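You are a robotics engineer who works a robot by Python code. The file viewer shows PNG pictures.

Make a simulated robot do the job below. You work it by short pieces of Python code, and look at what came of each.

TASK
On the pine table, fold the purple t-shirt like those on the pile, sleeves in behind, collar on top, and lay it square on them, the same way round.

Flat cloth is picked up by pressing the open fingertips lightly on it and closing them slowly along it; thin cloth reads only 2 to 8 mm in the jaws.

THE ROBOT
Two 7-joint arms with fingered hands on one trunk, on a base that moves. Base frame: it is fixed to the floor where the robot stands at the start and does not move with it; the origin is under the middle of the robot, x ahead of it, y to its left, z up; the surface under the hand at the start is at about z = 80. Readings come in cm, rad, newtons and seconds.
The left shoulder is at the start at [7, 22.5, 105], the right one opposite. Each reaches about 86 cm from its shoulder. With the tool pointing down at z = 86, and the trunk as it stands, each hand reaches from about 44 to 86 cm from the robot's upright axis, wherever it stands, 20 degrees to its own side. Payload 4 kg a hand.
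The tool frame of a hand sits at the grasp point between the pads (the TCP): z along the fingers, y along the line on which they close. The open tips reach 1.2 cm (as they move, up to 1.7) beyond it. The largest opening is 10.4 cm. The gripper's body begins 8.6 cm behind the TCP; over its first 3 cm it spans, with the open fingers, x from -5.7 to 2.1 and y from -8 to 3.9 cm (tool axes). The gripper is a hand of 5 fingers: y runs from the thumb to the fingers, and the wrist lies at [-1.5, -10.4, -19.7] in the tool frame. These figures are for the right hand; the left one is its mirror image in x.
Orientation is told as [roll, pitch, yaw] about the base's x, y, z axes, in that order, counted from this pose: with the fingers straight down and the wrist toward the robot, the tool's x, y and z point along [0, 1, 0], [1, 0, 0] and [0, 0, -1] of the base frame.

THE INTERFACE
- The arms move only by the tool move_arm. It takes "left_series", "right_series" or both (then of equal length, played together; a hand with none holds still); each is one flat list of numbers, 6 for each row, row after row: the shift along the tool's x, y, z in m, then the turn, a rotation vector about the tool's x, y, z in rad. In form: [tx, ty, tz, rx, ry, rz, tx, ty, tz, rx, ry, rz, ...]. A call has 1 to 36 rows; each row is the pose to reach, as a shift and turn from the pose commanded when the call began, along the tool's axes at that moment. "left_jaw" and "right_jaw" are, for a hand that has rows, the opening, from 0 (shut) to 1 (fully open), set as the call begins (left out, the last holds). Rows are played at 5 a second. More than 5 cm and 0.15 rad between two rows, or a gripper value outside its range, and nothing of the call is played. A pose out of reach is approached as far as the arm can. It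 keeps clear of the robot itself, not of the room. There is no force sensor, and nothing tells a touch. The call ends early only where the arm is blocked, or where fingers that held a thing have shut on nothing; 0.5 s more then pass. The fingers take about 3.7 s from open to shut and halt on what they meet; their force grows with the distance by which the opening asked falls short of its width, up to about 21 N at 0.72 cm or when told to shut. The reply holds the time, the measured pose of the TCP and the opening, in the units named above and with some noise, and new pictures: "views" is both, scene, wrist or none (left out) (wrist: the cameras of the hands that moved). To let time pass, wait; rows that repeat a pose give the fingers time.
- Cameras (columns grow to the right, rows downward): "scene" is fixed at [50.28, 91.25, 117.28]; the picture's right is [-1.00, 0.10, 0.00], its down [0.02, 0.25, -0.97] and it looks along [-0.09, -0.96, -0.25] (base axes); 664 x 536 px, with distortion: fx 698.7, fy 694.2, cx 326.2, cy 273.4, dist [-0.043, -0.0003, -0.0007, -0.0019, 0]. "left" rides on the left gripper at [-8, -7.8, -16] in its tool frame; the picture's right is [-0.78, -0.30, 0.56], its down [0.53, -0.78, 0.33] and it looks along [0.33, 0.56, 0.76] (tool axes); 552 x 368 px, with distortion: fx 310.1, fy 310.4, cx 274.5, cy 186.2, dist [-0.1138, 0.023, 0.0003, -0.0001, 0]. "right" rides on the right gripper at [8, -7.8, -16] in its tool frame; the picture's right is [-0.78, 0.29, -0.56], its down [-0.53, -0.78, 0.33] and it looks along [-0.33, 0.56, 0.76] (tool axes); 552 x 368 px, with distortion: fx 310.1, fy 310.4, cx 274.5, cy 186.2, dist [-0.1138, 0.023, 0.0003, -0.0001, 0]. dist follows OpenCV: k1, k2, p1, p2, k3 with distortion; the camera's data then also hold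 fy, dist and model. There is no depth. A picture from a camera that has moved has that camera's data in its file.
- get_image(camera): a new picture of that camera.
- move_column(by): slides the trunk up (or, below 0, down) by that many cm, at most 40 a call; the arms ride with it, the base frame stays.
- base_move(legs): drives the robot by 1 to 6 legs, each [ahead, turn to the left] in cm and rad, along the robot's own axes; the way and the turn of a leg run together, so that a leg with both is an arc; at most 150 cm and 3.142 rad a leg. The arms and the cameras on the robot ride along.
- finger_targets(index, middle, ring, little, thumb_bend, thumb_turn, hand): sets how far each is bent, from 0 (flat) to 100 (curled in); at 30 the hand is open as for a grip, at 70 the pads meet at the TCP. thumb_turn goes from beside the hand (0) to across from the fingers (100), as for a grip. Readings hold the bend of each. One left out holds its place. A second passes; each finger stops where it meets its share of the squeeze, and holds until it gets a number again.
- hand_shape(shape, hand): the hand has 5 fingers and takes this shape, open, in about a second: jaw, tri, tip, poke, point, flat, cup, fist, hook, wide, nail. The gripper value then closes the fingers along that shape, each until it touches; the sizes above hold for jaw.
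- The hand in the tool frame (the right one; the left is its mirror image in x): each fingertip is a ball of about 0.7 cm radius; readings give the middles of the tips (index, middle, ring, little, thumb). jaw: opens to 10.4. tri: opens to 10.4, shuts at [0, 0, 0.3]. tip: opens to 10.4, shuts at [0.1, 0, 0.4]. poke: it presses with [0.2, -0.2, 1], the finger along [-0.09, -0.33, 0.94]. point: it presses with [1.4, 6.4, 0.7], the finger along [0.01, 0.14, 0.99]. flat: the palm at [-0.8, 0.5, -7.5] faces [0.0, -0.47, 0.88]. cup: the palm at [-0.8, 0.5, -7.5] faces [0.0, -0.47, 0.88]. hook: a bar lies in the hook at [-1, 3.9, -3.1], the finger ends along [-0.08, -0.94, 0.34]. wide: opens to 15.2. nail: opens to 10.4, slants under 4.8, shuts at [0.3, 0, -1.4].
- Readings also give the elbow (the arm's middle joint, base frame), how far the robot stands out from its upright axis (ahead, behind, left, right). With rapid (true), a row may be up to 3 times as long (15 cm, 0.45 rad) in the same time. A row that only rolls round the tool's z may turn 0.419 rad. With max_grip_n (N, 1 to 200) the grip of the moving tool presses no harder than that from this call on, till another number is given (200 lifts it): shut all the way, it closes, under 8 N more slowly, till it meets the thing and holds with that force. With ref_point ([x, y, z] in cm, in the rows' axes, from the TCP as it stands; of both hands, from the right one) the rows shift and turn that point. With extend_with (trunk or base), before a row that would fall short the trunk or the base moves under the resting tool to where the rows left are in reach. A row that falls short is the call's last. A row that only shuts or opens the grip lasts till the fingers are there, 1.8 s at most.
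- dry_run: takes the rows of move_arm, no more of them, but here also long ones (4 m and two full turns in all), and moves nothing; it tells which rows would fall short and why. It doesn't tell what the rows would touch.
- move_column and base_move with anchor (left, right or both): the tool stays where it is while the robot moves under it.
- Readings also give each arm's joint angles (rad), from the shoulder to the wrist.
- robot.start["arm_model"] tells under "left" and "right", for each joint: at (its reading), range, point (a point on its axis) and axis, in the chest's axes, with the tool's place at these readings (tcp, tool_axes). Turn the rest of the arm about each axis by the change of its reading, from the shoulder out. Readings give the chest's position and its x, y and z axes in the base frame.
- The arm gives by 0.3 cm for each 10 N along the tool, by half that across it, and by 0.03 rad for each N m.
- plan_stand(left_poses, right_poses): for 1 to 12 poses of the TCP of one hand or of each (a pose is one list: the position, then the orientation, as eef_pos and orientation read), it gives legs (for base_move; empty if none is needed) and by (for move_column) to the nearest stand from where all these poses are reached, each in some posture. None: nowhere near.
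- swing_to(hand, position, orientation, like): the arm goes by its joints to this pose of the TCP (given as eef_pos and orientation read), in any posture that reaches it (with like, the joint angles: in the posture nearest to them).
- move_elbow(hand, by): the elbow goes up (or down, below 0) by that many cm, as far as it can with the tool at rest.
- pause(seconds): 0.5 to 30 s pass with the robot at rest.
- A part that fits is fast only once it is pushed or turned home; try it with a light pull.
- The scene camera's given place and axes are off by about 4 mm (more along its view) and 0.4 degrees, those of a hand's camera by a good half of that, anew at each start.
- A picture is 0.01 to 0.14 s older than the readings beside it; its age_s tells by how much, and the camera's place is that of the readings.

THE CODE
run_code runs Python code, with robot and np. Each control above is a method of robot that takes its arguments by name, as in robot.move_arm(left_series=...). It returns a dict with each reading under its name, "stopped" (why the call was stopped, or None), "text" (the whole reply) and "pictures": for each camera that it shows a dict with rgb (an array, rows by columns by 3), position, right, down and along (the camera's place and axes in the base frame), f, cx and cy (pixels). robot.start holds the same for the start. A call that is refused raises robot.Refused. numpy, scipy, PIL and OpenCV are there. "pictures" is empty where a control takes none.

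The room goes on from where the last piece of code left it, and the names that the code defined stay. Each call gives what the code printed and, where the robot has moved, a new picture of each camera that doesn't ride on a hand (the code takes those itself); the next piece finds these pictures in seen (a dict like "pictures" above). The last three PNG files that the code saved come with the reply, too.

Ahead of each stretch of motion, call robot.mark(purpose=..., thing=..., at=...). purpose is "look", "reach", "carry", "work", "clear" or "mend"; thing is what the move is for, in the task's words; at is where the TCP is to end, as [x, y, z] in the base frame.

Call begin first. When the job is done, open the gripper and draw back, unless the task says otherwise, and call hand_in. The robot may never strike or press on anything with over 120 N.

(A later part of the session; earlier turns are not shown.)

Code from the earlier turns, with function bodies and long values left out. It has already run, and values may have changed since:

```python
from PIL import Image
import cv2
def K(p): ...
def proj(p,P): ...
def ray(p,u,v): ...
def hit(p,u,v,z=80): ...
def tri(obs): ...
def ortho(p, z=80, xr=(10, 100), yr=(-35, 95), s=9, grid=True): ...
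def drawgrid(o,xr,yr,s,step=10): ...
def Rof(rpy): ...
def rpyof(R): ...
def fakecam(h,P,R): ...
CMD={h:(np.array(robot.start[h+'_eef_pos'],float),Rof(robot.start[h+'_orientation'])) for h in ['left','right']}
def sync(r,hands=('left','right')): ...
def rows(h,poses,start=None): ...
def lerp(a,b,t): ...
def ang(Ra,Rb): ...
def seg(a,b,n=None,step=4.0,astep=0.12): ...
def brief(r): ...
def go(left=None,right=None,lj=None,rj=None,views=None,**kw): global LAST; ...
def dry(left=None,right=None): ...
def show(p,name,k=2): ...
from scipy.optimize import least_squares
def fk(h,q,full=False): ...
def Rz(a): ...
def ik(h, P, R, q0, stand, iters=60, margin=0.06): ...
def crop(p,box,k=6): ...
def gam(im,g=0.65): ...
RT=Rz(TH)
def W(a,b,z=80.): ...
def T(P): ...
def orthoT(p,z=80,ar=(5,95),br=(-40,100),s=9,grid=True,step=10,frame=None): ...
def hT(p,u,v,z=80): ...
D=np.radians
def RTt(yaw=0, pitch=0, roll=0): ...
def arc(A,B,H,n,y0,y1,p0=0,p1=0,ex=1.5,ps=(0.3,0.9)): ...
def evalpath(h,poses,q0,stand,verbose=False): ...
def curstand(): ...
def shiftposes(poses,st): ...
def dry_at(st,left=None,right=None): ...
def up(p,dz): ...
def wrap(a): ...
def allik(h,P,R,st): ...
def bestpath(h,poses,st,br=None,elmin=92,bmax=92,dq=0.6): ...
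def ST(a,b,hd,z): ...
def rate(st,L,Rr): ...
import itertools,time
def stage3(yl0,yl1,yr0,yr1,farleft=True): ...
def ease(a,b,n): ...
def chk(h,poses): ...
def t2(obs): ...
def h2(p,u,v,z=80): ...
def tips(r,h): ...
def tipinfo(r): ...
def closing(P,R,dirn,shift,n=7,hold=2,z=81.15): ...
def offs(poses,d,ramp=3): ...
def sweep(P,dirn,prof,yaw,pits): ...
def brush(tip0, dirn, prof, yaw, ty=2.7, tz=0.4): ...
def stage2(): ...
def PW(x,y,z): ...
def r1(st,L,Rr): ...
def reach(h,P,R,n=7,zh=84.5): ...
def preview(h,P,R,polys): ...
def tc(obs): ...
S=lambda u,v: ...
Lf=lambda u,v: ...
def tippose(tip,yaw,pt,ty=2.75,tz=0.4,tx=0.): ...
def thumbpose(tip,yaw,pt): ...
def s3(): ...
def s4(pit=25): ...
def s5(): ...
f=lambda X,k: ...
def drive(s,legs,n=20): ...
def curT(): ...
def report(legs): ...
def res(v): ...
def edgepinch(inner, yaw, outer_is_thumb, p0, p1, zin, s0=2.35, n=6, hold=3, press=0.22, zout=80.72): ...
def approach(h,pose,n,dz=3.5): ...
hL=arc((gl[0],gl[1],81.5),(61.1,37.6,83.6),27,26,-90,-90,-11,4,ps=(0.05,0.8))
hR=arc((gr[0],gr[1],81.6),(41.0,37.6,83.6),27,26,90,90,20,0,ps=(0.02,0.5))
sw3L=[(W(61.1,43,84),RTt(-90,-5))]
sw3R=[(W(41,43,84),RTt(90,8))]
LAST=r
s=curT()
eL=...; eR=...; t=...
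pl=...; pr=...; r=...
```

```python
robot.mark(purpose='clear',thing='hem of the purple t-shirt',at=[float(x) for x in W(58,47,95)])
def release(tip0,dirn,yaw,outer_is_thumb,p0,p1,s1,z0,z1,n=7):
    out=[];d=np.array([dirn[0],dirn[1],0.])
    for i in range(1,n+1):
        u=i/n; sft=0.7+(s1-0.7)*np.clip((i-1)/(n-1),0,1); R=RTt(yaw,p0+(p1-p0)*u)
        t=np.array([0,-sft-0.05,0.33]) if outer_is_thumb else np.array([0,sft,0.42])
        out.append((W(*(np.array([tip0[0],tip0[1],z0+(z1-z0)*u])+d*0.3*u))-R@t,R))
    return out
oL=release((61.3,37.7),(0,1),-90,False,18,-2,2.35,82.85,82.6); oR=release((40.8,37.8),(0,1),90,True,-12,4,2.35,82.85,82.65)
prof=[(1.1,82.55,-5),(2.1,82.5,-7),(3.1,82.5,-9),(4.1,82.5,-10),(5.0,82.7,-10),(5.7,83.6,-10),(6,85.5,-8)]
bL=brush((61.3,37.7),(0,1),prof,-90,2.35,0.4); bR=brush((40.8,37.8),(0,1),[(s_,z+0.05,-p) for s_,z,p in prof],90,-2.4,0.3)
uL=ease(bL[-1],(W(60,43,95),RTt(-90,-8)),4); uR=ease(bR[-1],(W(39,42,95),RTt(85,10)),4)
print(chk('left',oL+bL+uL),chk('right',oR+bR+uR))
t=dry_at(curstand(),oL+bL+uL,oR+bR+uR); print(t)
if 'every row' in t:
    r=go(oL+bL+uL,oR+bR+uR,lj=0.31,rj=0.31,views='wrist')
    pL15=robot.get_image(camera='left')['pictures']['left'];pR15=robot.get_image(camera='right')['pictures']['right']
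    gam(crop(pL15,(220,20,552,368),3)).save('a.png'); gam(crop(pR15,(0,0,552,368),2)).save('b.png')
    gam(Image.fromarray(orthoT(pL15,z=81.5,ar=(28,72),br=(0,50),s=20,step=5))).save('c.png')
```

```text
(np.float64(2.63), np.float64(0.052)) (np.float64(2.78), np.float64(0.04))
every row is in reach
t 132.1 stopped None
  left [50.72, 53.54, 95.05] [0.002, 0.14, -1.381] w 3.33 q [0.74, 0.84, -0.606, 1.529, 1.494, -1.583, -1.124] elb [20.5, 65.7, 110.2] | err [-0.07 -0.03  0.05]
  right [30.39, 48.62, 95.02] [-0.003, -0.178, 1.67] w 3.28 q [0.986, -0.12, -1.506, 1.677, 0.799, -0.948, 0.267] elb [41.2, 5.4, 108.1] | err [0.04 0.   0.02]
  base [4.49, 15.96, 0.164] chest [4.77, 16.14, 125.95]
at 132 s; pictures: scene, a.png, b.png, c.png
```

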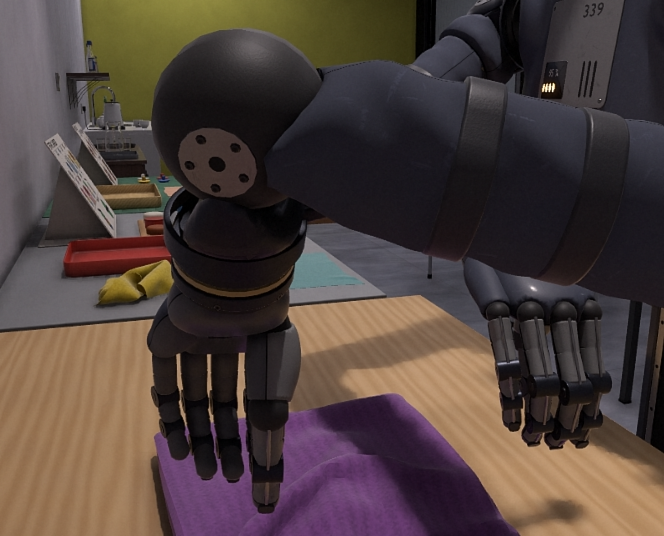

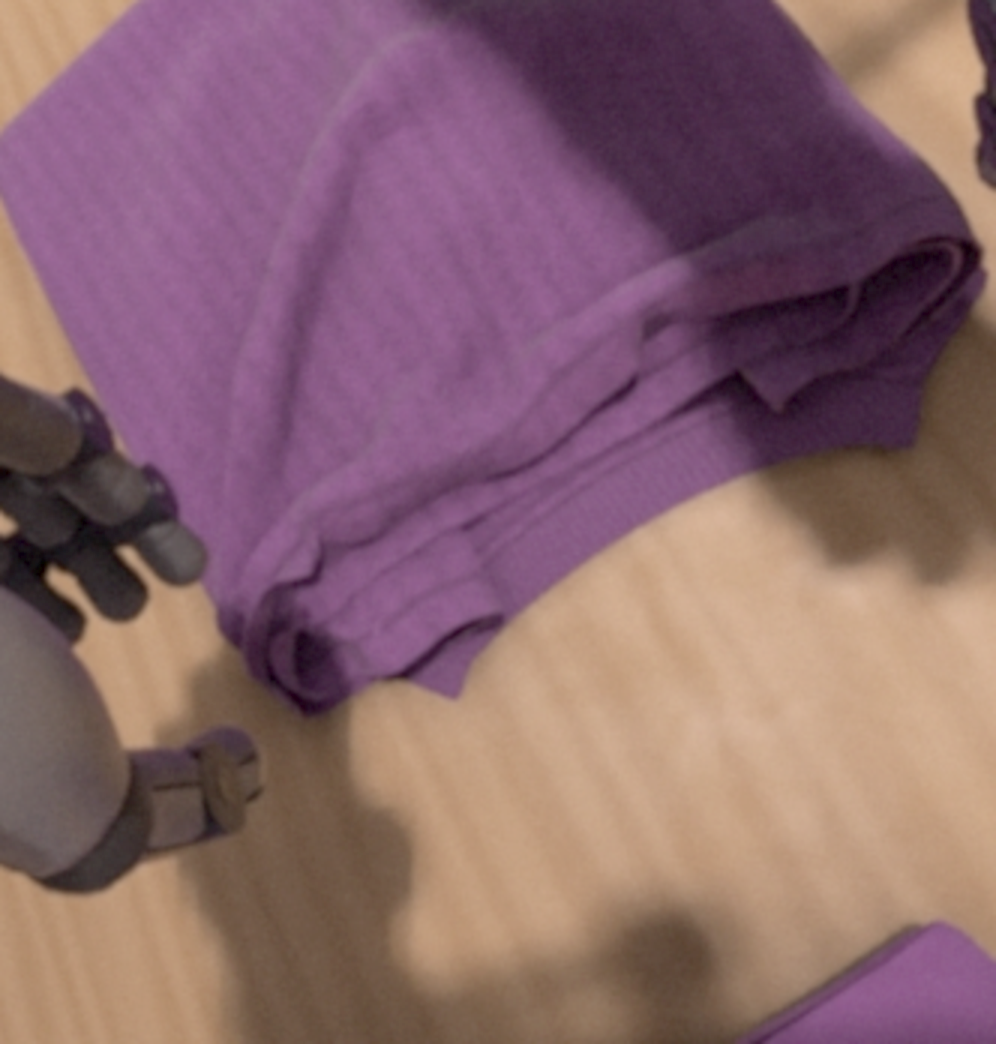

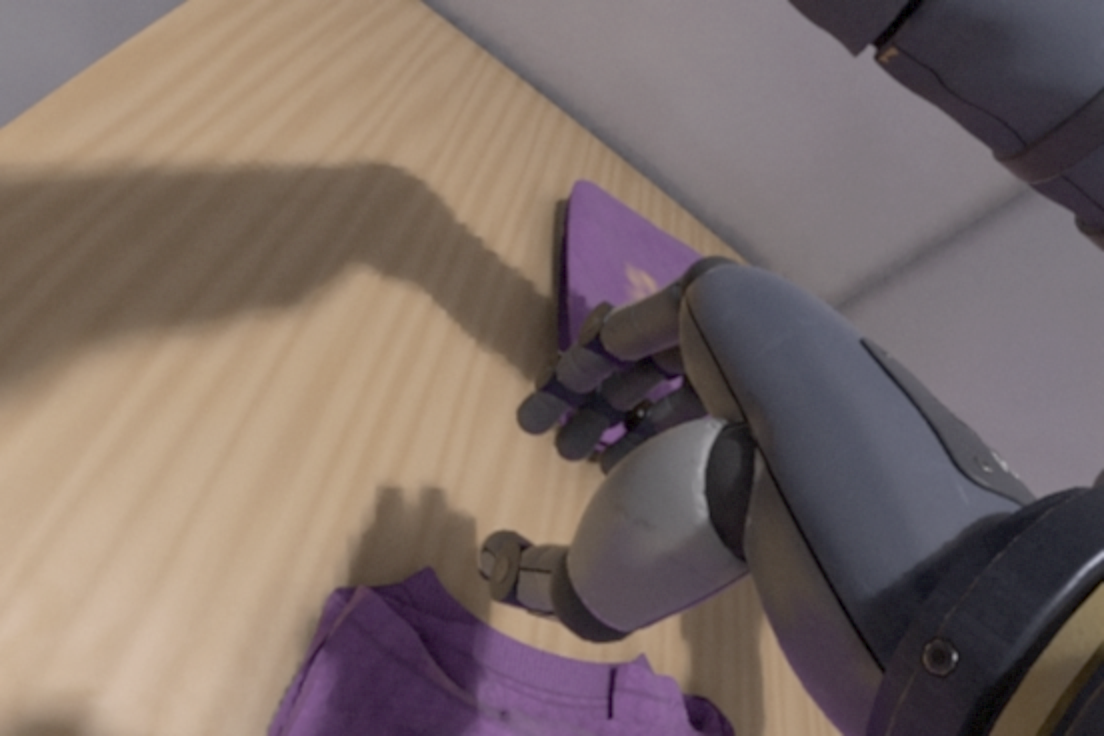

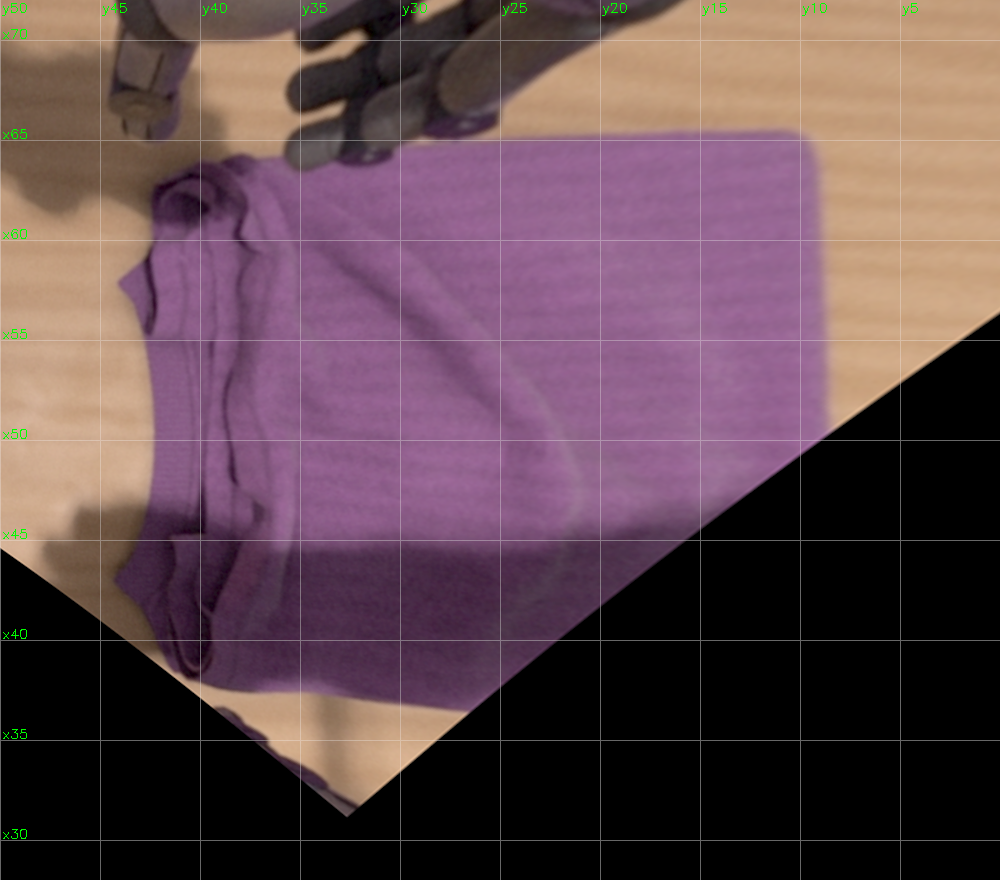

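```python
def s4poses(p1=30):
    eL=edgepinch((60.6,37.0),-100,True,15,p1,82.0,s0=2.95,n=8,zout=80.74); eR=edgepinch((41.0,37.5),-80,True,15,p1,82.0,s0=2.95,n=8,zout=80.74)
    return eL,eR
eL,eR=s4poses()
gl=T(eL[-1][0]);gr=T(eR[-1][0]); print(T(eL[0][0]),gl,T(eR[0][0]),gr)
HW=np.linalg.norm(gl[:2]-gr[:2])/2; C0=(gl+gr)/2; print(HW,C0)
def pair(c,yaw,pit,toe=10,hw=None,tf=True):
    # c: centre of the two grips in the table frame; yaw: direction of the fingers' side
    hw=hw or HW; lft=np.array([-np.sin(D(yaw)),np.cos(D(yaw)),0]); c=np.array(c,float)
    return (W(*(c+lft*hw)),RTt(yaw-toe,pit)),(W(*(c-lft*hw)),RTt(yaw+toe,pit))
def pairs(lst): 
    o=[pair(*x) for x in lst]; return [a for a,b in o],[b for a,b in o]
lift=[((50.8,37,88),-90,28),((50.3,35.5,97),-90,26),((49.5,34.5,107),-88,26),((48,34,116),-80,28),((46,35,118),-55,30),((44.5,35,118),-28,30)]
lL,lR=pairs(lift)
L4=[up(eL[0],7),eL[0],eL[-1]]+lL; R4=[up(eR[0],7),eR[0],eR[-1]]+lR
out=[]
for a0,b0,z,hd in itertools.product((-6,-3,0,3),(50,54,58),(116,121,126),(-14,-21,-28,-35)):
    st=ST(a0,b0,hd,z); vl=bestpath('left',L4,st,1,bmax=91,dq=0.8)[0]
    if vl<0: continue
    vr=bestpath('right',R4,st,1,dq=0.8)[0]; out.append((round(float(min(vl,vr)),2),a0,b0,z,hd,round(float(vl),2),round(float(vr),2)))
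out.sort(reverse=True); [print(o) for o in out[:14]]
```

```text
[61.1127846  39.90814597 81.58623488] [60.75446336 37.87600526 81.82069219] [40.4872154  40.40814597 81.58623488] [40.84553664 38.37600526 81.82069219]
9.957602162963749 [50.8        38.12600526 81.82069219]
(0.06, 0, 58, 116, -21, 0.28, 0.06)
(0.05, -3, 58, 116, -21, 0.14, 0.05)
(0.05, -3, 54, 116, -14, 0.05, 0.06)
(0.04, 0, 58, 121, -21, 0.17, 0.04)
(0.01, 0, 58, 126, -28, 0.08, 0.01)
(0.01, -3, 58, 126, -28, 0.01, 0.02)
(0.01, -3, 58, 121, -21, 0.01, 0.05)
(-0.0, 0, 58, 126, -21, 0.01, -0.0)
(-0.0, 0, 54, 116, -14, 0.22, -0.0)
(-0.01, 3, 58, 126, -28, 0.01, -0.01)
(-0.01, 3, 58, 121, -28, 0.06, -0.01)
(-0.01, 3, 58, 116, -21, 0.22, -0.01)
(-0.01, 3, 58, 116, -28, 0.13, -0.01)
(-0.01, 3, 54, 116, -21, 0.13, -0.01)
at 132 s; pictures: none, as the robot has not moved
```

```python
v,Q,E=bestpath('right',R4,ST(0,58,-21,116),1,dq=0.8); print(Q.round(2)); print(E.round())
v,Q,E=bestpath('right',R4,ST(0,58,-21,116),0,dq=0.8); print(v); print(Q.round(2)); print(E.round())
v,Q,E=bestpath('left',L4,ST(0,58,-21,116),1,dq=0.8,bmax=91); print(Q.round(2)); print(E.round())
out=[]
for a0,b0,z,hd in itertools.product((-6,-3,0,3),(58,62,66),(112,118,124),(-21,-28,-35,-42)):
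    st=ST(a0,b0,hd,z); vl=bestpath('left',L4[:6],st,1,bmax=91,dq=0.8)[0]
    if vl<0: continue
    vr=bestpath('right',R4[:6],st,1,dq=0.8)[0]; out.append((round(float(min(vl,vr)),2),a0,b0,z,hd,round(float(vl),2),round(float(vr),2),round(float(bestpath('right',R4[:6],st,0,dq=0.8)[0]),2)))
out.sort(reverse=True); [print(o) for o in out[:14]]
```

```text
[[ 1.8  -0.17 -2.11  1.73  1.47 -1.84  2.87]
 [ 1.6  -0.19 -2.18  1.63  1.32 -1.83  2.89]
 [ 1.6  -0.34 -2.35  1.52  1.37 -1.93  2.92]
 [ 1.81 -0.28 -2.29  1.68  1.47 -1.88  2.9 ]
 [ 2.02 -0.14 -2.14  1.84  1.55 -1.93  2.81]
 [ 2.28 -0.02 -2.05  1.92  1.65 -1.93  2.64]
 [ 2.52  0.12 -2.    2.02  1.64 -1.9   2.38]
 [ 2.65  0.43 -2.03  2.31  1.33 -1.62  2.11]
 [ 2.58  0.88 -2.08  2.4   1.01 -1.19  1.62]]
[[ 31.  30. 122.]
 [ 31.  30. 116.]
 [ 31.  35. 115.]
 [ 31.  33. 122.]
 [ 28.  30. 129.]
 [ 23.  28. 137.]
 [ 16.  25. 142.]
 [  8.  18. 143.]
 [  2.   7. 134.]]
0.058990904536007055
[[ 1.85 -0.21 -2.16  1.73 -1.62  1.77 -0.27]
 [ 1.65 -0.23 -2.23  1.63 -1.76  1.77 -0.24]
 [ 1.6  -0.34 -2.35  1.52 -1.77  1.93 -0.22]
 [ 1.81 -0.28 -2.29  1.68 -1.67  1.88 -0.24]
 [ 2.02 -0.14 -2.14  1.84 -1.59  1.93 -0.33]
 [ 2.28 -0.02 -2.05  1.92 -1.49  1.93 -0.51]
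 [ 2.52  0.12 -2.    2.02 -1.51  1.9  -0.76]
 [ 2.65  0.43 -2.03  2.31 -1.81  1.62 -1.03]
 [ 2.58  0.88 -2.08  2.4  -2.13  1.19 -1.52]]
[[ 30.  31. 124.]
 [ 31.  31. 117.]
 [ 31.  35. 115.]
 [ 31.  33. 122.]
 [ 28.  30. 129.]
 [ 23.  28. 137.]
 [ 16.  25. 142.]
 [  8.  18. 143.]
 [  2.   7. 134.]]
[[ 1.13  0.45 -1.09  1.13  1.82 -1.05 -0.99]
 [ 1.01  0.38 -1.01  1.    1.76 -1.03 -1.14]
 [ 0.89  0.32 -0.83  0.92  1.93 -1.03 -1.4 ]
 [ 0.93  0.32 -0.74  1.05  1.75 -1.09 -1.17]
 [ 1.1   0.35 -0.82  1.16  1.75 -1.11 -0.93]
 [ 1.18  0.28 -0.64  1.23  1.57 -1.27 -0.7 ]
 [ 1.35  0.4  -0.77  1.4   1.6  -1.15 -0.37]
 [ 1.2   0.47 -0.6   1.92  1.02 -1.32  0.31]
 [ 1.42  0.5  -0.88  2.23  0.69 -1.7   1.01]]
[[ 45.  78. 104.]
 [ 44.  77. 100.]
 [ 42.  76.  97.]
 [ 42.  76.  98.]
 [ 45.  76. 103.]
 [ 46.  73. 105.]
 [ 47.  77. 111.]
 [ 46.  79. 107.]
 [ 47.  80. 113.]]
(0.14, 0, 66, 118, -28, 0.22, 0.14, 0.14)
(0.14, 0, 66, 112, -28, 0.37, 0.14, 0.14)
(0.13, -3, 62, 112, -21, 0.13, 0.14, 0.14)
(0.12, -3, 66, 112, -28, 0.2, 0.12, 0.12)
(0.1, 3, 66, 124, -28, 0.2, 0.1, 0.13)
(0.1, 3, 66, 112, -28, 0.45, 0.1, 0.14)
(0.1, 0, 66, 112, -21, 0.19, 0.1, 0.14)
(0.09, 3, 66, 118, -28, 0.38, 0.09, 0.13)
(0.09, 3, 66, 112, -35, 0.45, 0.09, 0.09)
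(0.08, 3, 66, 124, -35, 0.35, 0.08, 0.08)
(0.08, 3, 66, 118, -35, 0.45, 0.08, 0.08)
(0.08, 0, 66, 124, -35, 0.2, 0.08, 0.08)
(0.08, 0, 62, 118, -21, 0.16, 0.08, 0.11)
(0.08, 0, 62, 112, -21, 0.31, 0.08, 0.12)
at 132 s; pictures: none, as the robot has not moved
```

```python
print(LAST['stands out'])
TL,TR=12,24
def s4poses(p1=28):
    eL=edgepinch((60.4,37.0),-90-TL,True,15,p1,82.0,s0=2.95,n=8,zout=80.74); eR=edgepinch((42.0,37.6),-90+TR,True,15,p1,82.0,s0=2.95,n=8,zout=80.74)
    return eL,eR
eL,eR=s4poses()
gl=T(eL[-1][0]);gr=T(eR[-1][0]); print(T(eL[0][0]),gl,T(eR[0][0]),gr)
HW=np.linalg.norm(gl[:2]-gr[:2])/2; C0=(gl+gr)/2; print(HW,C0)
def pair(c,yaw,pit,hw=None):
    hw=hw or HW; lft=np.array([-np.sin(D(yaw)),np.cos(D(yaw)),0]); c=np.array(c,float)
    return (W(*(c+lft*hw)),RTt(yaw-TL,pit)),(W(*(c-lft*hw)),RTt(yaw+TR,pit))
lift=[((50.8,37,88),-90,27),((50.3,35.5,97),-88,26),((49.5,34.5,107),-83,26),((48,34,116),-72,28),((46,35,118),-50,30),((44.5,35,118),-28,30)]
lL,lR=pairs(lift)
L4=[up(eL[0],7),eL[0],eL[-1]]+lL; R4=[up(eR[0],7),eR[0],eR[-1]]+lR
out=[]
for a0,b0,z,hd in itertools.product((-6,-3,0),(50,54,58),(114,120,126),(-14,-21,-28)):
    st=ST(a0,b0,hd,z); vl=bestpath('left',L4,st,1,bmax=91,dq=0.8)[0]
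    if vl<0: continue
    vr=bestpath('right',R4,st,1,dq=0.8)[0]; out.append((round(float(min(vl,vr)),2),a0,b0,z,hd,round(float(vl),2),round(float(vr),2)))
out.sort(reverse=True); [print(o) for o in out[:14]]
for o in out[:8]: print(o,dry_at(ST(o[1],o[2],o[4],o[3]),L4,[(CMD['right'][0]+RT@[0,0,0],CMD['right'][1])][:0]+R4) if False else '')
```

```text
[58.0, 27.0, 54.0, 31.0]
[61.01396505 39.88847848 81.58623488] [60.58453349 37.86816179 81.85171117] [40.79890311 40.29770778 81.58623488] [41.63899803 38.41082371 81.85171117]
9.476652834369267 [51.11176576 38.13949275 81.85171117]
(0.14, -3, 58, 114, -21, 0.16, 0.14)
(0.13, 0, 58, 114, -21, 0.32, 0.13)
(0.08, -3, 58, 120, -28, 0.18, 0.08)
(0.08, -3, 58, 114, -28, 0.3, 0.08)
(0.08, -6, 58, 114, -28, 0.15, 0.08)
(0.07, 0, 58, 126, -28, 0.09, 0.07)
(0.07, 0, 58, 114, -28, 0.23, 0.07)
(0.07, -3, 54, 114, -14, 0.07, 0.12)
(0.07, -3, 54, 114, -21, 0.25, 0.07)
(0.07, -6, 54, 114, -21, 0.07, 0.07)
(0.06, 0, 58, 120, -28, 0.14, 0.06)
(0.06, 0, 54, 114, -21, 0.24, 0.06)
(0.06, -3, 54, 120, -21, 0.1, 0.06)
(0.05, 0, 58, 114, -14, 0.16, 0.05)
(0.14, -3, 58, 114, -21, 0.16, 0.14) 
(0.13, 0, 58, 114, -21, 0.32, 0.13) 
(0.08, -3, 58, 120, -28, 0.18, 0.08) 
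(0.08, -3, 58, 114, -28, 0.3, 0.08) 
(0.08, -6, 58, 114, -28, 0.15, 0.08) 
(0.07, 0, 58, 126, -28, 0.09, 0.07) 
(0.07, 0, 58, 114, -28, 0.23, 0.07) 
(0.07, -3, 54, 114, -14, 0.07, 0.12)
at 132 s; pictures: none, as the robot has not moved
```

```python
for st_ in [(-1.5,58,-21,114),(-1.5,58,-24,118),(-1.5,58,-24,122),(0,58,-26,126)]:
    dz=126-st_[3]
    print(st_,dry_at(ST(*st_),[up(eL[0],7)]+L4,[up(eR[0],7)]+R4))
s=curT()
def mk(v): return [[v[0],v[1]],[v[2],0.],[0.,D(-21.5)-s[2]-v[1]]]
def res(v):
    e=drive(s,mk(v))[-1]; return [e[0]+1.5,e[1]-58,v[0]+8]
v=least_squares(res,[-8,-1.4,-38]).x; legs=[[float(a),float(b)] for a,b in mk(v)]; print(legs); report(legs)
```

```text
(-1.5, 58, -21, 114) every row is in reach
(-1.5, 58, -24, 118) every row is in reach
(-1.5, 58, -24, 122) every row is in reach
(0, 58, -26, 126) every row is in reach
[[-8.0, -1.4430789754675846], [-38.26629107973408, 0.0], [0.0, 1.0943392654685877]]
end [ -1.5  58.  -21.5]
left_eef_pos [ 33. -28.  95.] [65. 67. 95.] [57. 67. 95.]
left_elbow [ 35.   1. 110.] [ 55.  92. 110.] [ 37.  92. 110.]
right_eef_pos [29. -8. 95.] [46. 73. 95.] [37. 73. 95.]
right_elbow [-14. -20. 108.] [ 40.  30. 108.] [ 24.  30. 108.]
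column max a 7.7
at 132 s; pictures: scene
```

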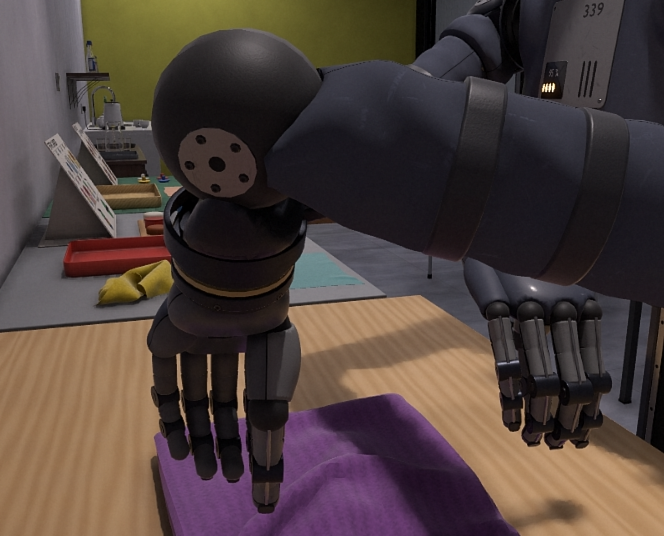

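```python
S4=(-1.5,58,-24,120)
preL=(eL[0][0]+RT@[0,2,12.5],eL[0][1]); preR=(eR[0][0]+RT@[0,2,12.5],eR[0][1])
tL=shiftposes([preL],ST(*S4))[0]; tR=shiftposes([preR],ST(*S4))[0]; print(T(tL[0]),T(tR[0]))
aL=ease(CMD['left'],tL,19); aR=ease(CMD['right'],tR,19); print(chk('left',aL),chk('right',aR))
t=dry_at(curstand(),aL+shiftposes(L4,ST(*S4)),aR+shiftposes(R4,ST(*S4))); print(t)
if 'every row' in t:
    robot.mark(purpose='reach',thing='shoulders of the folded purple t-shirt',at=[float(x) for x in eL[0][0]])
    r=go(aL,aR,lj=0.43,rj=0.43,views='wrist')
    pL16=r['pictures']['left'];pR16=r['pictures']['right']
    show(pL16,'a.png'); show(pR16,'b.png')
    s=curT()
    def mk(v): return [[v[0],v[1]],[v[2],0.],[0.,D(S4[2])-s[2]-v[1]]]
    def res(v):
        e=drive(s,mk(v))[-1]; return [e[0]-S4[0],e[1]-S4[1],v[0]+8]
    v=least_squares(res,[-8,-1.4,-38]).x; legs=[[float(a),float(b)] for a,b in mk(v)]; print(legs); report(legs)
```

```text
[ 71.65987292  23.96393441 100.03623488] [ 52.82458696  16.61218625 100.03623488]
(np.float64(1.41), np.float64(0.027)) (np.float64(1.81), np.float64(0.138))
every row is in reach
t 136.6 stopped None
  left [65.82, 37.08, 100.0] [-0.002, -0.258, -1.201] w 4.43 q [0.941, 0.396, -0.59, 1.143, 1.492, -1.354, -1.016] elb [31.7, 55.3, 109.5] | err [-0.02 -0.   -0.04]
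  right [48.73, 26.32, 100.05] [-0.002, -0.262, -0.569] w 4.43 q [1.613, -0.126, -1.909, 1.751, 1.091, -2.014, 2.581] elb [46.4, 6.3, 127.0] | err [-0.    0.02  0.01]
  base [4.49, 15.96, 0.164] chest [4.79, 16.19, 126.3]
[[-8.0, -1.442272665873818], [-38.225559077168725, 0.0], [0.0, 1.049899724574963]]
end [ -1.5  58.  -24. ]
left_eef_pos [ 16. -42. 100.] [ 72.  42. 100.] [ 61.  42. 100.]
left_elbow [ 36.  -9. 109.] [ 52.  76. 110.] [ 42.  76. 109.]
right_eef_pos [  6. -25. 100.] [ 52.  42. 100.] [ 41.  42. 100.]
right_elbow [-14. -25. 127.] [ 45.  27. 127.] [ 28.  27. 127.]
column max a 7.7
at 137 s; pictures: scene, a.png, b.png
```

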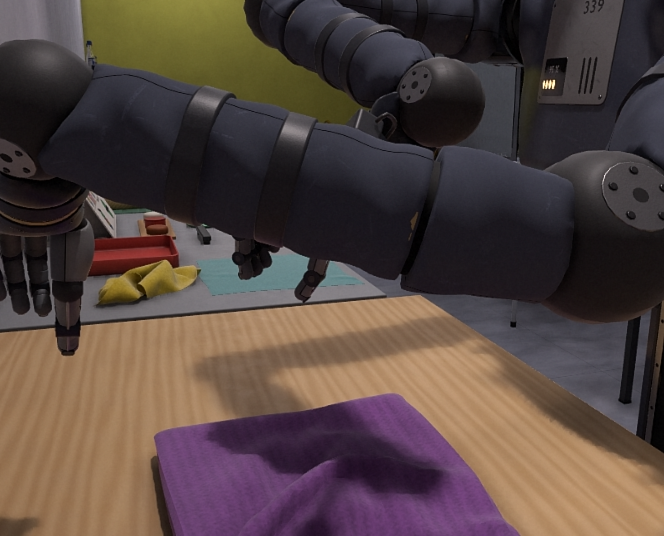

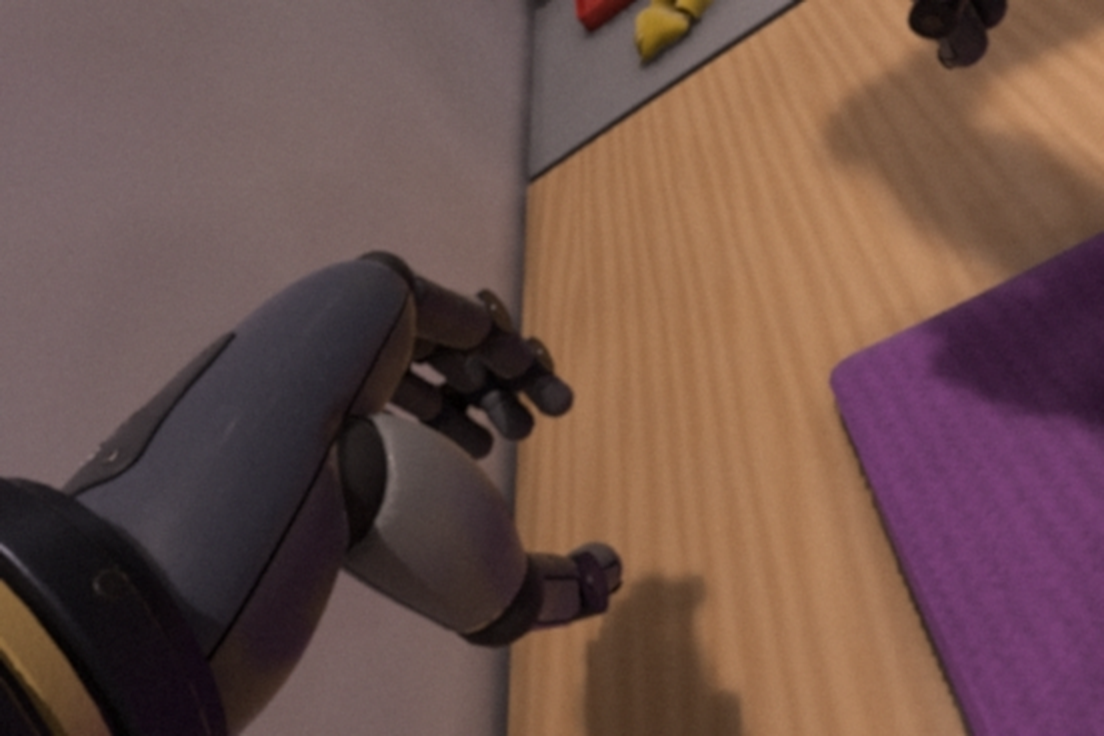

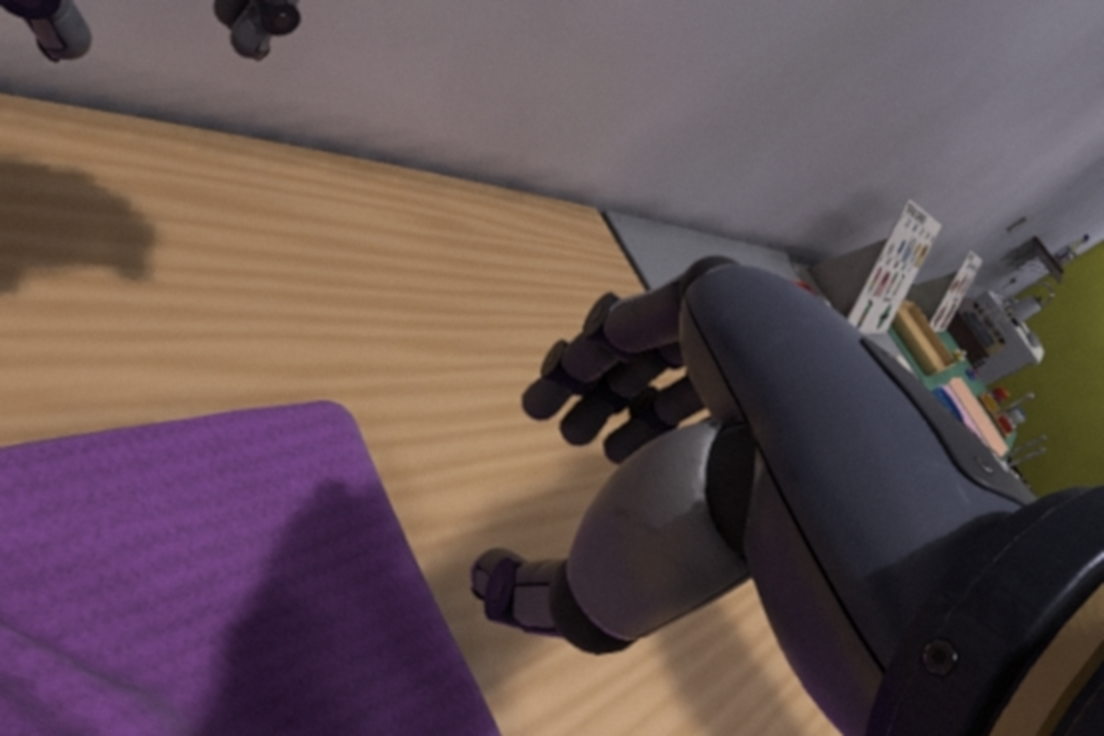

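```python
r=robot.base_move(legs=legs); LAST=r; print(r['stopped'])
if not r['stopped']:
    r=robot.move_column(by=-6); LAST=r; sync(r); brief(r); s=curT(); print(s[0],s[1],np.degrees(s[2])); tipinfo(r)
    pL17=robot.get_image(camera='left')['pictures']['left'];pR17=robot.get_image(camera='right')['pictures']['right']
    gam(Image.fromarray(orthoT(pL17,z=80.8,ar=(32,70),br=(20,52),s=28,step=2))).save('a.png')
    gam(Image.fromarray(orthoT(pR17,z=80.8,ar=(32,70),br=(20,52),s=28,step=2))).save('b.png')
    gam(crop(pR17,(0,0,552,368),2)).save('c.png')
else: print(r['text'])
```

```text
None
t 146.8 stopped None
  left [53.42, 52.83, 94.13] [0.0, -0.258, -1.597] w 4.43 q [0.937, 0.4, -0.592, 1.159, 1.489, -1.347, -1.0] elb [29.2, 83.2, 103.4] | err [0. 0. 0.]
  right [33.51, 49.68, 94.11] [-0.002, -0.262, -0.974] w 4.43 q [1.611, -0.124, -1.908, 1.752, 1.089, -2.016, 2.58] elb [23.6, 32.2, 121.0] | err [0. 0. 0.]
  base [-10.85, 57.59, -0.236] chest [-10.85, 57.68, 120.29]
0.2527731189005184 58.691064104771186 -24.70973517544453
left T [62.45 41.78 94.13] tips [[61.26, 39.05, 94.55], [62.79, 38.63, 94.56], [63.05, 44.51, 93.08]] tool [[-0.57, 2.93, 0.34], [1.01, 3.01, 0.35], [0.0, -2.97, 0.3]] [53.0, 53.0, 53.0, 53.0, 52.0, 100.0]
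right T [42.3  42.45 94.11] tips [[44.05, 39.9, 94.5], [42.37, 39.37, 94.48], [41.13, 45.03, 93.04]] tool [[0.6, 3.03, 0.41], [-1.15, 2.85, 0.38], [-0.05, -3.01, 0.3]] [52.0, 53.0, 53.0, 53.0, 52.0, 100.0]
at 147 s; pictures: scene, a.png, b.png, c.png
```

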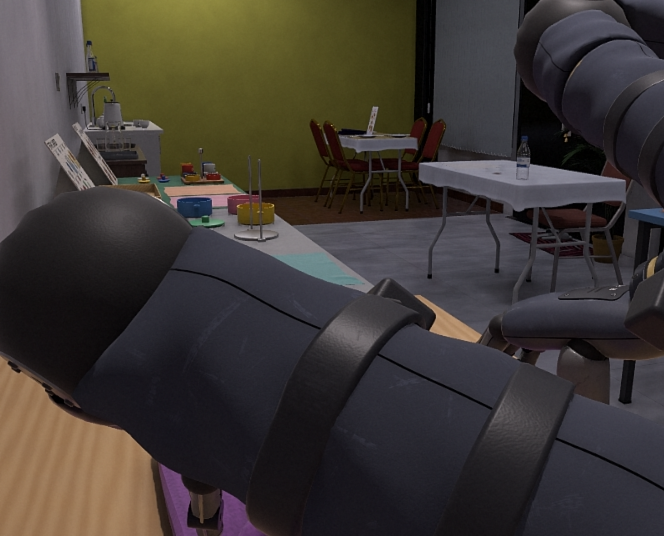

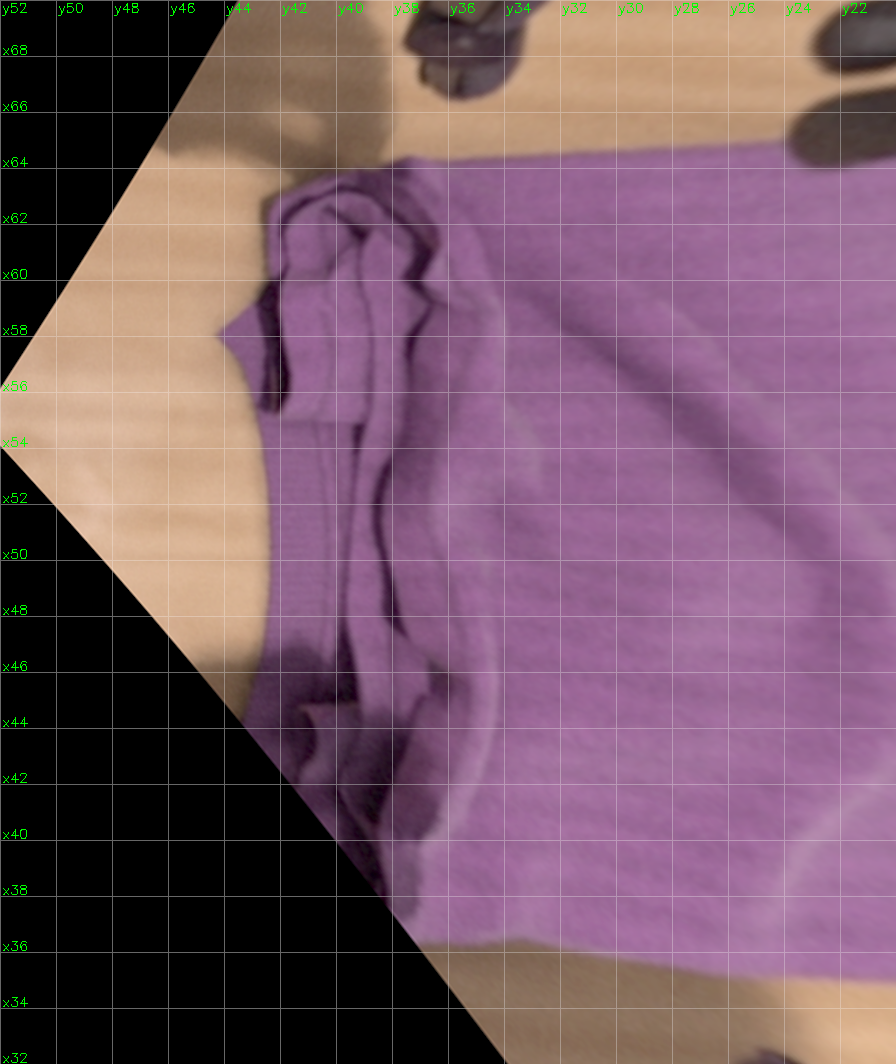

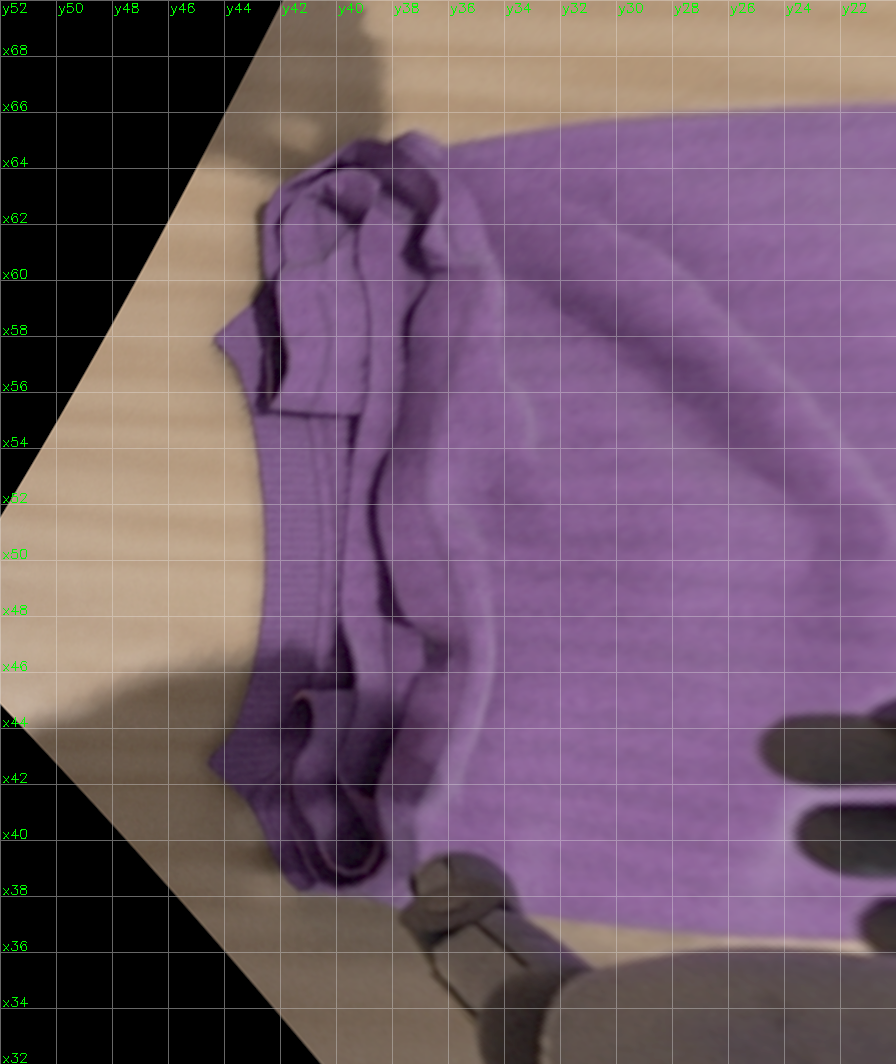

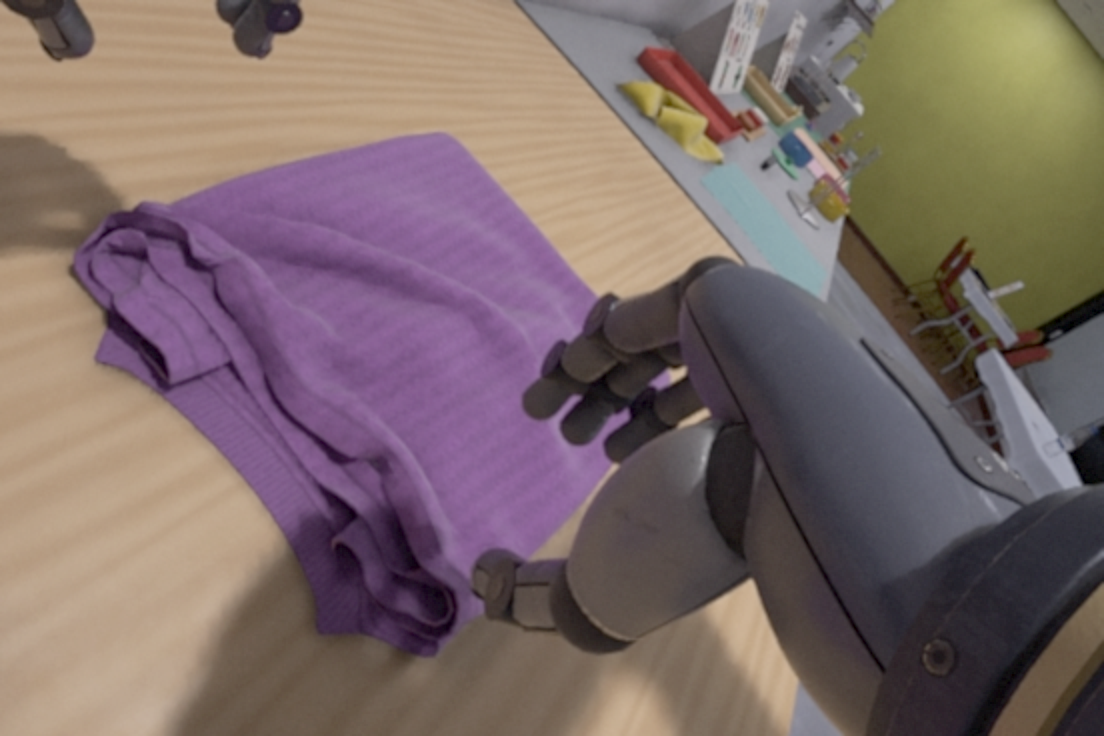

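```python
import inspect
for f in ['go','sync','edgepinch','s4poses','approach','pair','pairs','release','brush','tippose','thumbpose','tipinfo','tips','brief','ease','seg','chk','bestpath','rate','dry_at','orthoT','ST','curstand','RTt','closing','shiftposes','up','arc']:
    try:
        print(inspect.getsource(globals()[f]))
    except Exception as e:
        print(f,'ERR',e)
```

```text
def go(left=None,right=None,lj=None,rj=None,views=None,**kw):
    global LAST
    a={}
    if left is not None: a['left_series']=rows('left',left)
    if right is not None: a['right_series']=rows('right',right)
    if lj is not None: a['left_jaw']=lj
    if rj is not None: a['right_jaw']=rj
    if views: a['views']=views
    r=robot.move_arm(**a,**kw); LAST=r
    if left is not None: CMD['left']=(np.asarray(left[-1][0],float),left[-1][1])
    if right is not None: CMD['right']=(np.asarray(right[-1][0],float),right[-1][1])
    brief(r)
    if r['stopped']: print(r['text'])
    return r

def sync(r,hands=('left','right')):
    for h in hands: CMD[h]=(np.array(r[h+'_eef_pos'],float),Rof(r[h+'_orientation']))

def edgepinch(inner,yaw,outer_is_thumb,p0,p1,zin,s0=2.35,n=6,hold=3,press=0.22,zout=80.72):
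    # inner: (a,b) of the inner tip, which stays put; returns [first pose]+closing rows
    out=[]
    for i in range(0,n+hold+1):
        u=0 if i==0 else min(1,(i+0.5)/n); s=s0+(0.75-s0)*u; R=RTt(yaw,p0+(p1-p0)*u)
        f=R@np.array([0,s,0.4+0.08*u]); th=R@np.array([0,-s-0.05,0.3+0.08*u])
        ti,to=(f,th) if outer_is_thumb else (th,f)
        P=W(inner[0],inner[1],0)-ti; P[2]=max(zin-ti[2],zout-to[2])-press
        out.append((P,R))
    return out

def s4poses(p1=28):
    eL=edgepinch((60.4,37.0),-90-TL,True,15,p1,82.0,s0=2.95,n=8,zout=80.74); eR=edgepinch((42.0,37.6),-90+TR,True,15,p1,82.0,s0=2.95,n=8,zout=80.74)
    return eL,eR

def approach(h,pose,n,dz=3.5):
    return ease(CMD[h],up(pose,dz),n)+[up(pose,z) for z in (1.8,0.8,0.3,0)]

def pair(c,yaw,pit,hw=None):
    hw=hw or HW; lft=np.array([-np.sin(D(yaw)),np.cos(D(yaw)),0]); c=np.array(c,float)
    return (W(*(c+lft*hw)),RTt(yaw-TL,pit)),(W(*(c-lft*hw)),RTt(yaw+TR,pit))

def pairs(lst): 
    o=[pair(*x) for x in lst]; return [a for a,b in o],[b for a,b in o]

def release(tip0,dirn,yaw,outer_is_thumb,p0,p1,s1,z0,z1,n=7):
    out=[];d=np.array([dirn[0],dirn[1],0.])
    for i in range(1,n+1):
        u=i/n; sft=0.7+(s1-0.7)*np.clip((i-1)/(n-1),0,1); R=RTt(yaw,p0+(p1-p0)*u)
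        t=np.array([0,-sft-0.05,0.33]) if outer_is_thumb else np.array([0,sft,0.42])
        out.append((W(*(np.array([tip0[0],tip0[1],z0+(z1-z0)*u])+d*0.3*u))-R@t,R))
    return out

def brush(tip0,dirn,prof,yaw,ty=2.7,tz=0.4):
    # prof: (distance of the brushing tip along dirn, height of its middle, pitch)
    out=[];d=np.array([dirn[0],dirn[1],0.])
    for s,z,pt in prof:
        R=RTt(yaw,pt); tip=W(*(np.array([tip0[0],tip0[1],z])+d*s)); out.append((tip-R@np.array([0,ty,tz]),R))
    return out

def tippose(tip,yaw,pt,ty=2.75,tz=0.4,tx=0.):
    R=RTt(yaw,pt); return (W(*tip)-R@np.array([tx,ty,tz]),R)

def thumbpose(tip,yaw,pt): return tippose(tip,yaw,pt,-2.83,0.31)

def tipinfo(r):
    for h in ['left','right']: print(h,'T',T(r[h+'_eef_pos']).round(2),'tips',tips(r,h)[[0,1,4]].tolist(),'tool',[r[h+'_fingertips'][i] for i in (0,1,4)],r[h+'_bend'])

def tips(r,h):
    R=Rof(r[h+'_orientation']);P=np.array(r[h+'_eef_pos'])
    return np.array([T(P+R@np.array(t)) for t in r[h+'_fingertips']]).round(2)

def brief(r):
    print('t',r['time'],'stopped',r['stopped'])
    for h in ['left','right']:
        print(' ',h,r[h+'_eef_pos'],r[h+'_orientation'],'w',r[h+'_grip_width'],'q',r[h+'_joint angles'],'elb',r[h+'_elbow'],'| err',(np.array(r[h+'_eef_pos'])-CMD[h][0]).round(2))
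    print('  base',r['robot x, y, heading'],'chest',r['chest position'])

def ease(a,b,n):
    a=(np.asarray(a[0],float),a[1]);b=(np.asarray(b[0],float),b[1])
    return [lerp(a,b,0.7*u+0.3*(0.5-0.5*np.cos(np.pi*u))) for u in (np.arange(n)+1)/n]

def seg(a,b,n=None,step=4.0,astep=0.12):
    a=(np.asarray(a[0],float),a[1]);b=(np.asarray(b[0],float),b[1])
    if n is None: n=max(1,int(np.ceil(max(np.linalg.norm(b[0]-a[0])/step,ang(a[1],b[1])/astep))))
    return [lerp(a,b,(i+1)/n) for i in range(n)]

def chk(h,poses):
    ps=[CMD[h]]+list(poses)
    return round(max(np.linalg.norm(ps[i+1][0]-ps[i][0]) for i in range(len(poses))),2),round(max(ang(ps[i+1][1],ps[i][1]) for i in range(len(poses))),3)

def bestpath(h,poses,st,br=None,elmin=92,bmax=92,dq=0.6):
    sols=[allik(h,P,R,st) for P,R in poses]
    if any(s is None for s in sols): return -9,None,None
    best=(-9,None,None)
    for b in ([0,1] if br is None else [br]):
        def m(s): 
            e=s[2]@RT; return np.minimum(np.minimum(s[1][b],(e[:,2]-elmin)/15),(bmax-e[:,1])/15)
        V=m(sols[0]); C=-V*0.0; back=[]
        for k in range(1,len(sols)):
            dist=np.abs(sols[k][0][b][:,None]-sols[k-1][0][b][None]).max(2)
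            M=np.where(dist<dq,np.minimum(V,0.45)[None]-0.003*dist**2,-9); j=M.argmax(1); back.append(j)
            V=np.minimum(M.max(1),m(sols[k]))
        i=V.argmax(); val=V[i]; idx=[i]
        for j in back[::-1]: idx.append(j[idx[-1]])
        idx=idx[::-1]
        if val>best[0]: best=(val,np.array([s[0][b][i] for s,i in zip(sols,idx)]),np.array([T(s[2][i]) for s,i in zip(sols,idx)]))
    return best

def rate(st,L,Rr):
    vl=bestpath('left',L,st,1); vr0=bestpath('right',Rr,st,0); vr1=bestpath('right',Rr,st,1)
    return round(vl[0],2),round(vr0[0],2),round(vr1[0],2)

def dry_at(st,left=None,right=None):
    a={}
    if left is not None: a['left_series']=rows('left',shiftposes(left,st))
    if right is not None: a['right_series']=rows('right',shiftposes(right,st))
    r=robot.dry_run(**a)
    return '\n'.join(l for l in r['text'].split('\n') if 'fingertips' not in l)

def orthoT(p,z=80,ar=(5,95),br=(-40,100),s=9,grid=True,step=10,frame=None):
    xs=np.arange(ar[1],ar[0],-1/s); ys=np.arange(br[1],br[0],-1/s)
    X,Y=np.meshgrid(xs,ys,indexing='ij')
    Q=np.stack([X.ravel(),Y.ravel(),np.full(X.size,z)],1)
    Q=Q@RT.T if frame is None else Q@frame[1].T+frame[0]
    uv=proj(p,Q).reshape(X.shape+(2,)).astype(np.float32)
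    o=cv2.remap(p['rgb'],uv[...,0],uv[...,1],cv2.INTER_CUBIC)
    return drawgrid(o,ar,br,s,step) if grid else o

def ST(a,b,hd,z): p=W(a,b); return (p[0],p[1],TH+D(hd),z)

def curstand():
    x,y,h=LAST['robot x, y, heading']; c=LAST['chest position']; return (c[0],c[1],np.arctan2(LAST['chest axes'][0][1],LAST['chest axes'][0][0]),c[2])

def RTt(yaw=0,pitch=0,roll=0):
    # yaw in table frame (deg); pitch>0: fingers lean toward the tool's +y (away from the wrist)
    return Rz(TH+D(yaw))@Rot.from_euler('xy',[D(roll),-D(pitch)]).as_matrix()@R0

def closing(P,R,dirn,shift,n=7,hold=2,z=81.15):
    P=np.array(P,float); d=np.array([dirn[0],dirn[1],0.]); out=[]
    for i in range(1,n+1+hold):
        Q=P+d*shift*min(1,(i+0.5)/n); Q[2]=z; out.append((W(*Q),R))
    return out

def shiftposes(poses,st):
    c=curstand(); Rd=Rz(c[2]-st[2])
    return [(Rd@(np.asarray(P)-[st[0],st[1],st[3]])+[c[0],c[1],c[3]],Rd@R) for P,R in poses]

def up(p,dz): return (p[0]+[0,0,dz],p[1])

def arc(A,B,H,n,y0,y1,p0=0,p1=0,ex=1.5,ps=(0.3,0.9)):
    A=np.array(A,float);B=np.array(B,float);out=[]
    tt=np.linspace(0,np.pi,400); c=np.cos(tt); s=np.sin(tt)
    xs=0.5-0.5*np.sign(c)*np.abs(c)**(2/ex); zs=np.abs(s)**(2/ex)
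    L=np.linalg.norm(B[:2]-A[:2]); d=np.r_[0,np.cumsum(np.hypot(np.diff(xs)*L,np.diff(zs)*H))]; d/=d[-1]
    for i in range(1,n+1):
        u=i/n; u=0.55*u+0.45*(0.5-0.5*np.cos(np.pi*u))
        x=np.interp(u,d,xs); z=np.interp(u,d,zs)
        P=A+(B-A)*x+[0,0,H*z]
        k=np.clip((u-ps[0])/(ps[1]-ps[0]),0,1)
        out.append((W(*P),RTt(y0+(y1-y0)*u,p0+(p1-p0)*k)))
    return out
at 147 s; pictures: none, as the robot has not moved
```

```python
from PIL import Image
rl=robot.get_image(camera='left'); rr=robot.get_image(camera='right'); rs=robot.get_image(camera='scene')
pL=rl['pictures']['left']; pR=rr['pictures']['right']; pS=rs['pictures']['scene']
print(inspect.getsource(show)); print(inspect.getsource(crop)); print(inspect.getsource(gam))
o1=orthoT(pL,81.0,(32,70),(28,52),s=20,step=2); o2=orthoT(pR,81.0,(32,70),(28,52),s=20,step=2)
Image.fromarray(np.hstack([o1,o2])).save('a.png')
Image.fromarray(np.vstack([cv2.resize(pL['rgb'],None,fx=1.6,fy=1.6),cv2.resize(pR['rgb'],None,fx=1.6,fy=1.6)])).save('b.png')
Image.fromarray(cv2.resize(pS['rgb'],None,fx=1.6,fy=1.6)).save('c.png')
tipinfo(rs)
eL,eR=s4poses()
for nm,e in (('L',eL),('R',eR)):
    for P,R in e:
        print(nm,T(P).round(2))
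```

```text
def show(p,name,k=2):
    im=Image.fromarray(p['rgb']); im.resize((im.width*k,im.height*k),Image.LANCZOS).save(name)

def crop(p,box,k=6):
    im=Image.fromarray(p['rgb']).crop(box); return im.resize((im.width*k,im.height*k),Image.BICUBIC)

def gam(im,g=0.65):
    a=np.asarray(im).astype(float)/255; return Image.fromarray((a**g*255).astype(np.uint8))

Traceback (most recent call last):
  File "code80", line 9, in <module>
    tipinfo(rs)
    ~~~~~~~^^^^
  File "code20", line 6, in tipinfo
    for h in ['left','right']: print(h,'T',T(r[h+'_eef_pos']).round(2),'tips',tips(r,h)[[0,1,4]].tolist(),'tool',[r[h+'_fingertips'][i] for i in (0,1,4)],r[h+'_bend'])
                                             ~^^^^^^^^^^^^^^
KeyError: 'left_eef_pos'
at 147 s; pictures: a.png, b.png, c.png
```

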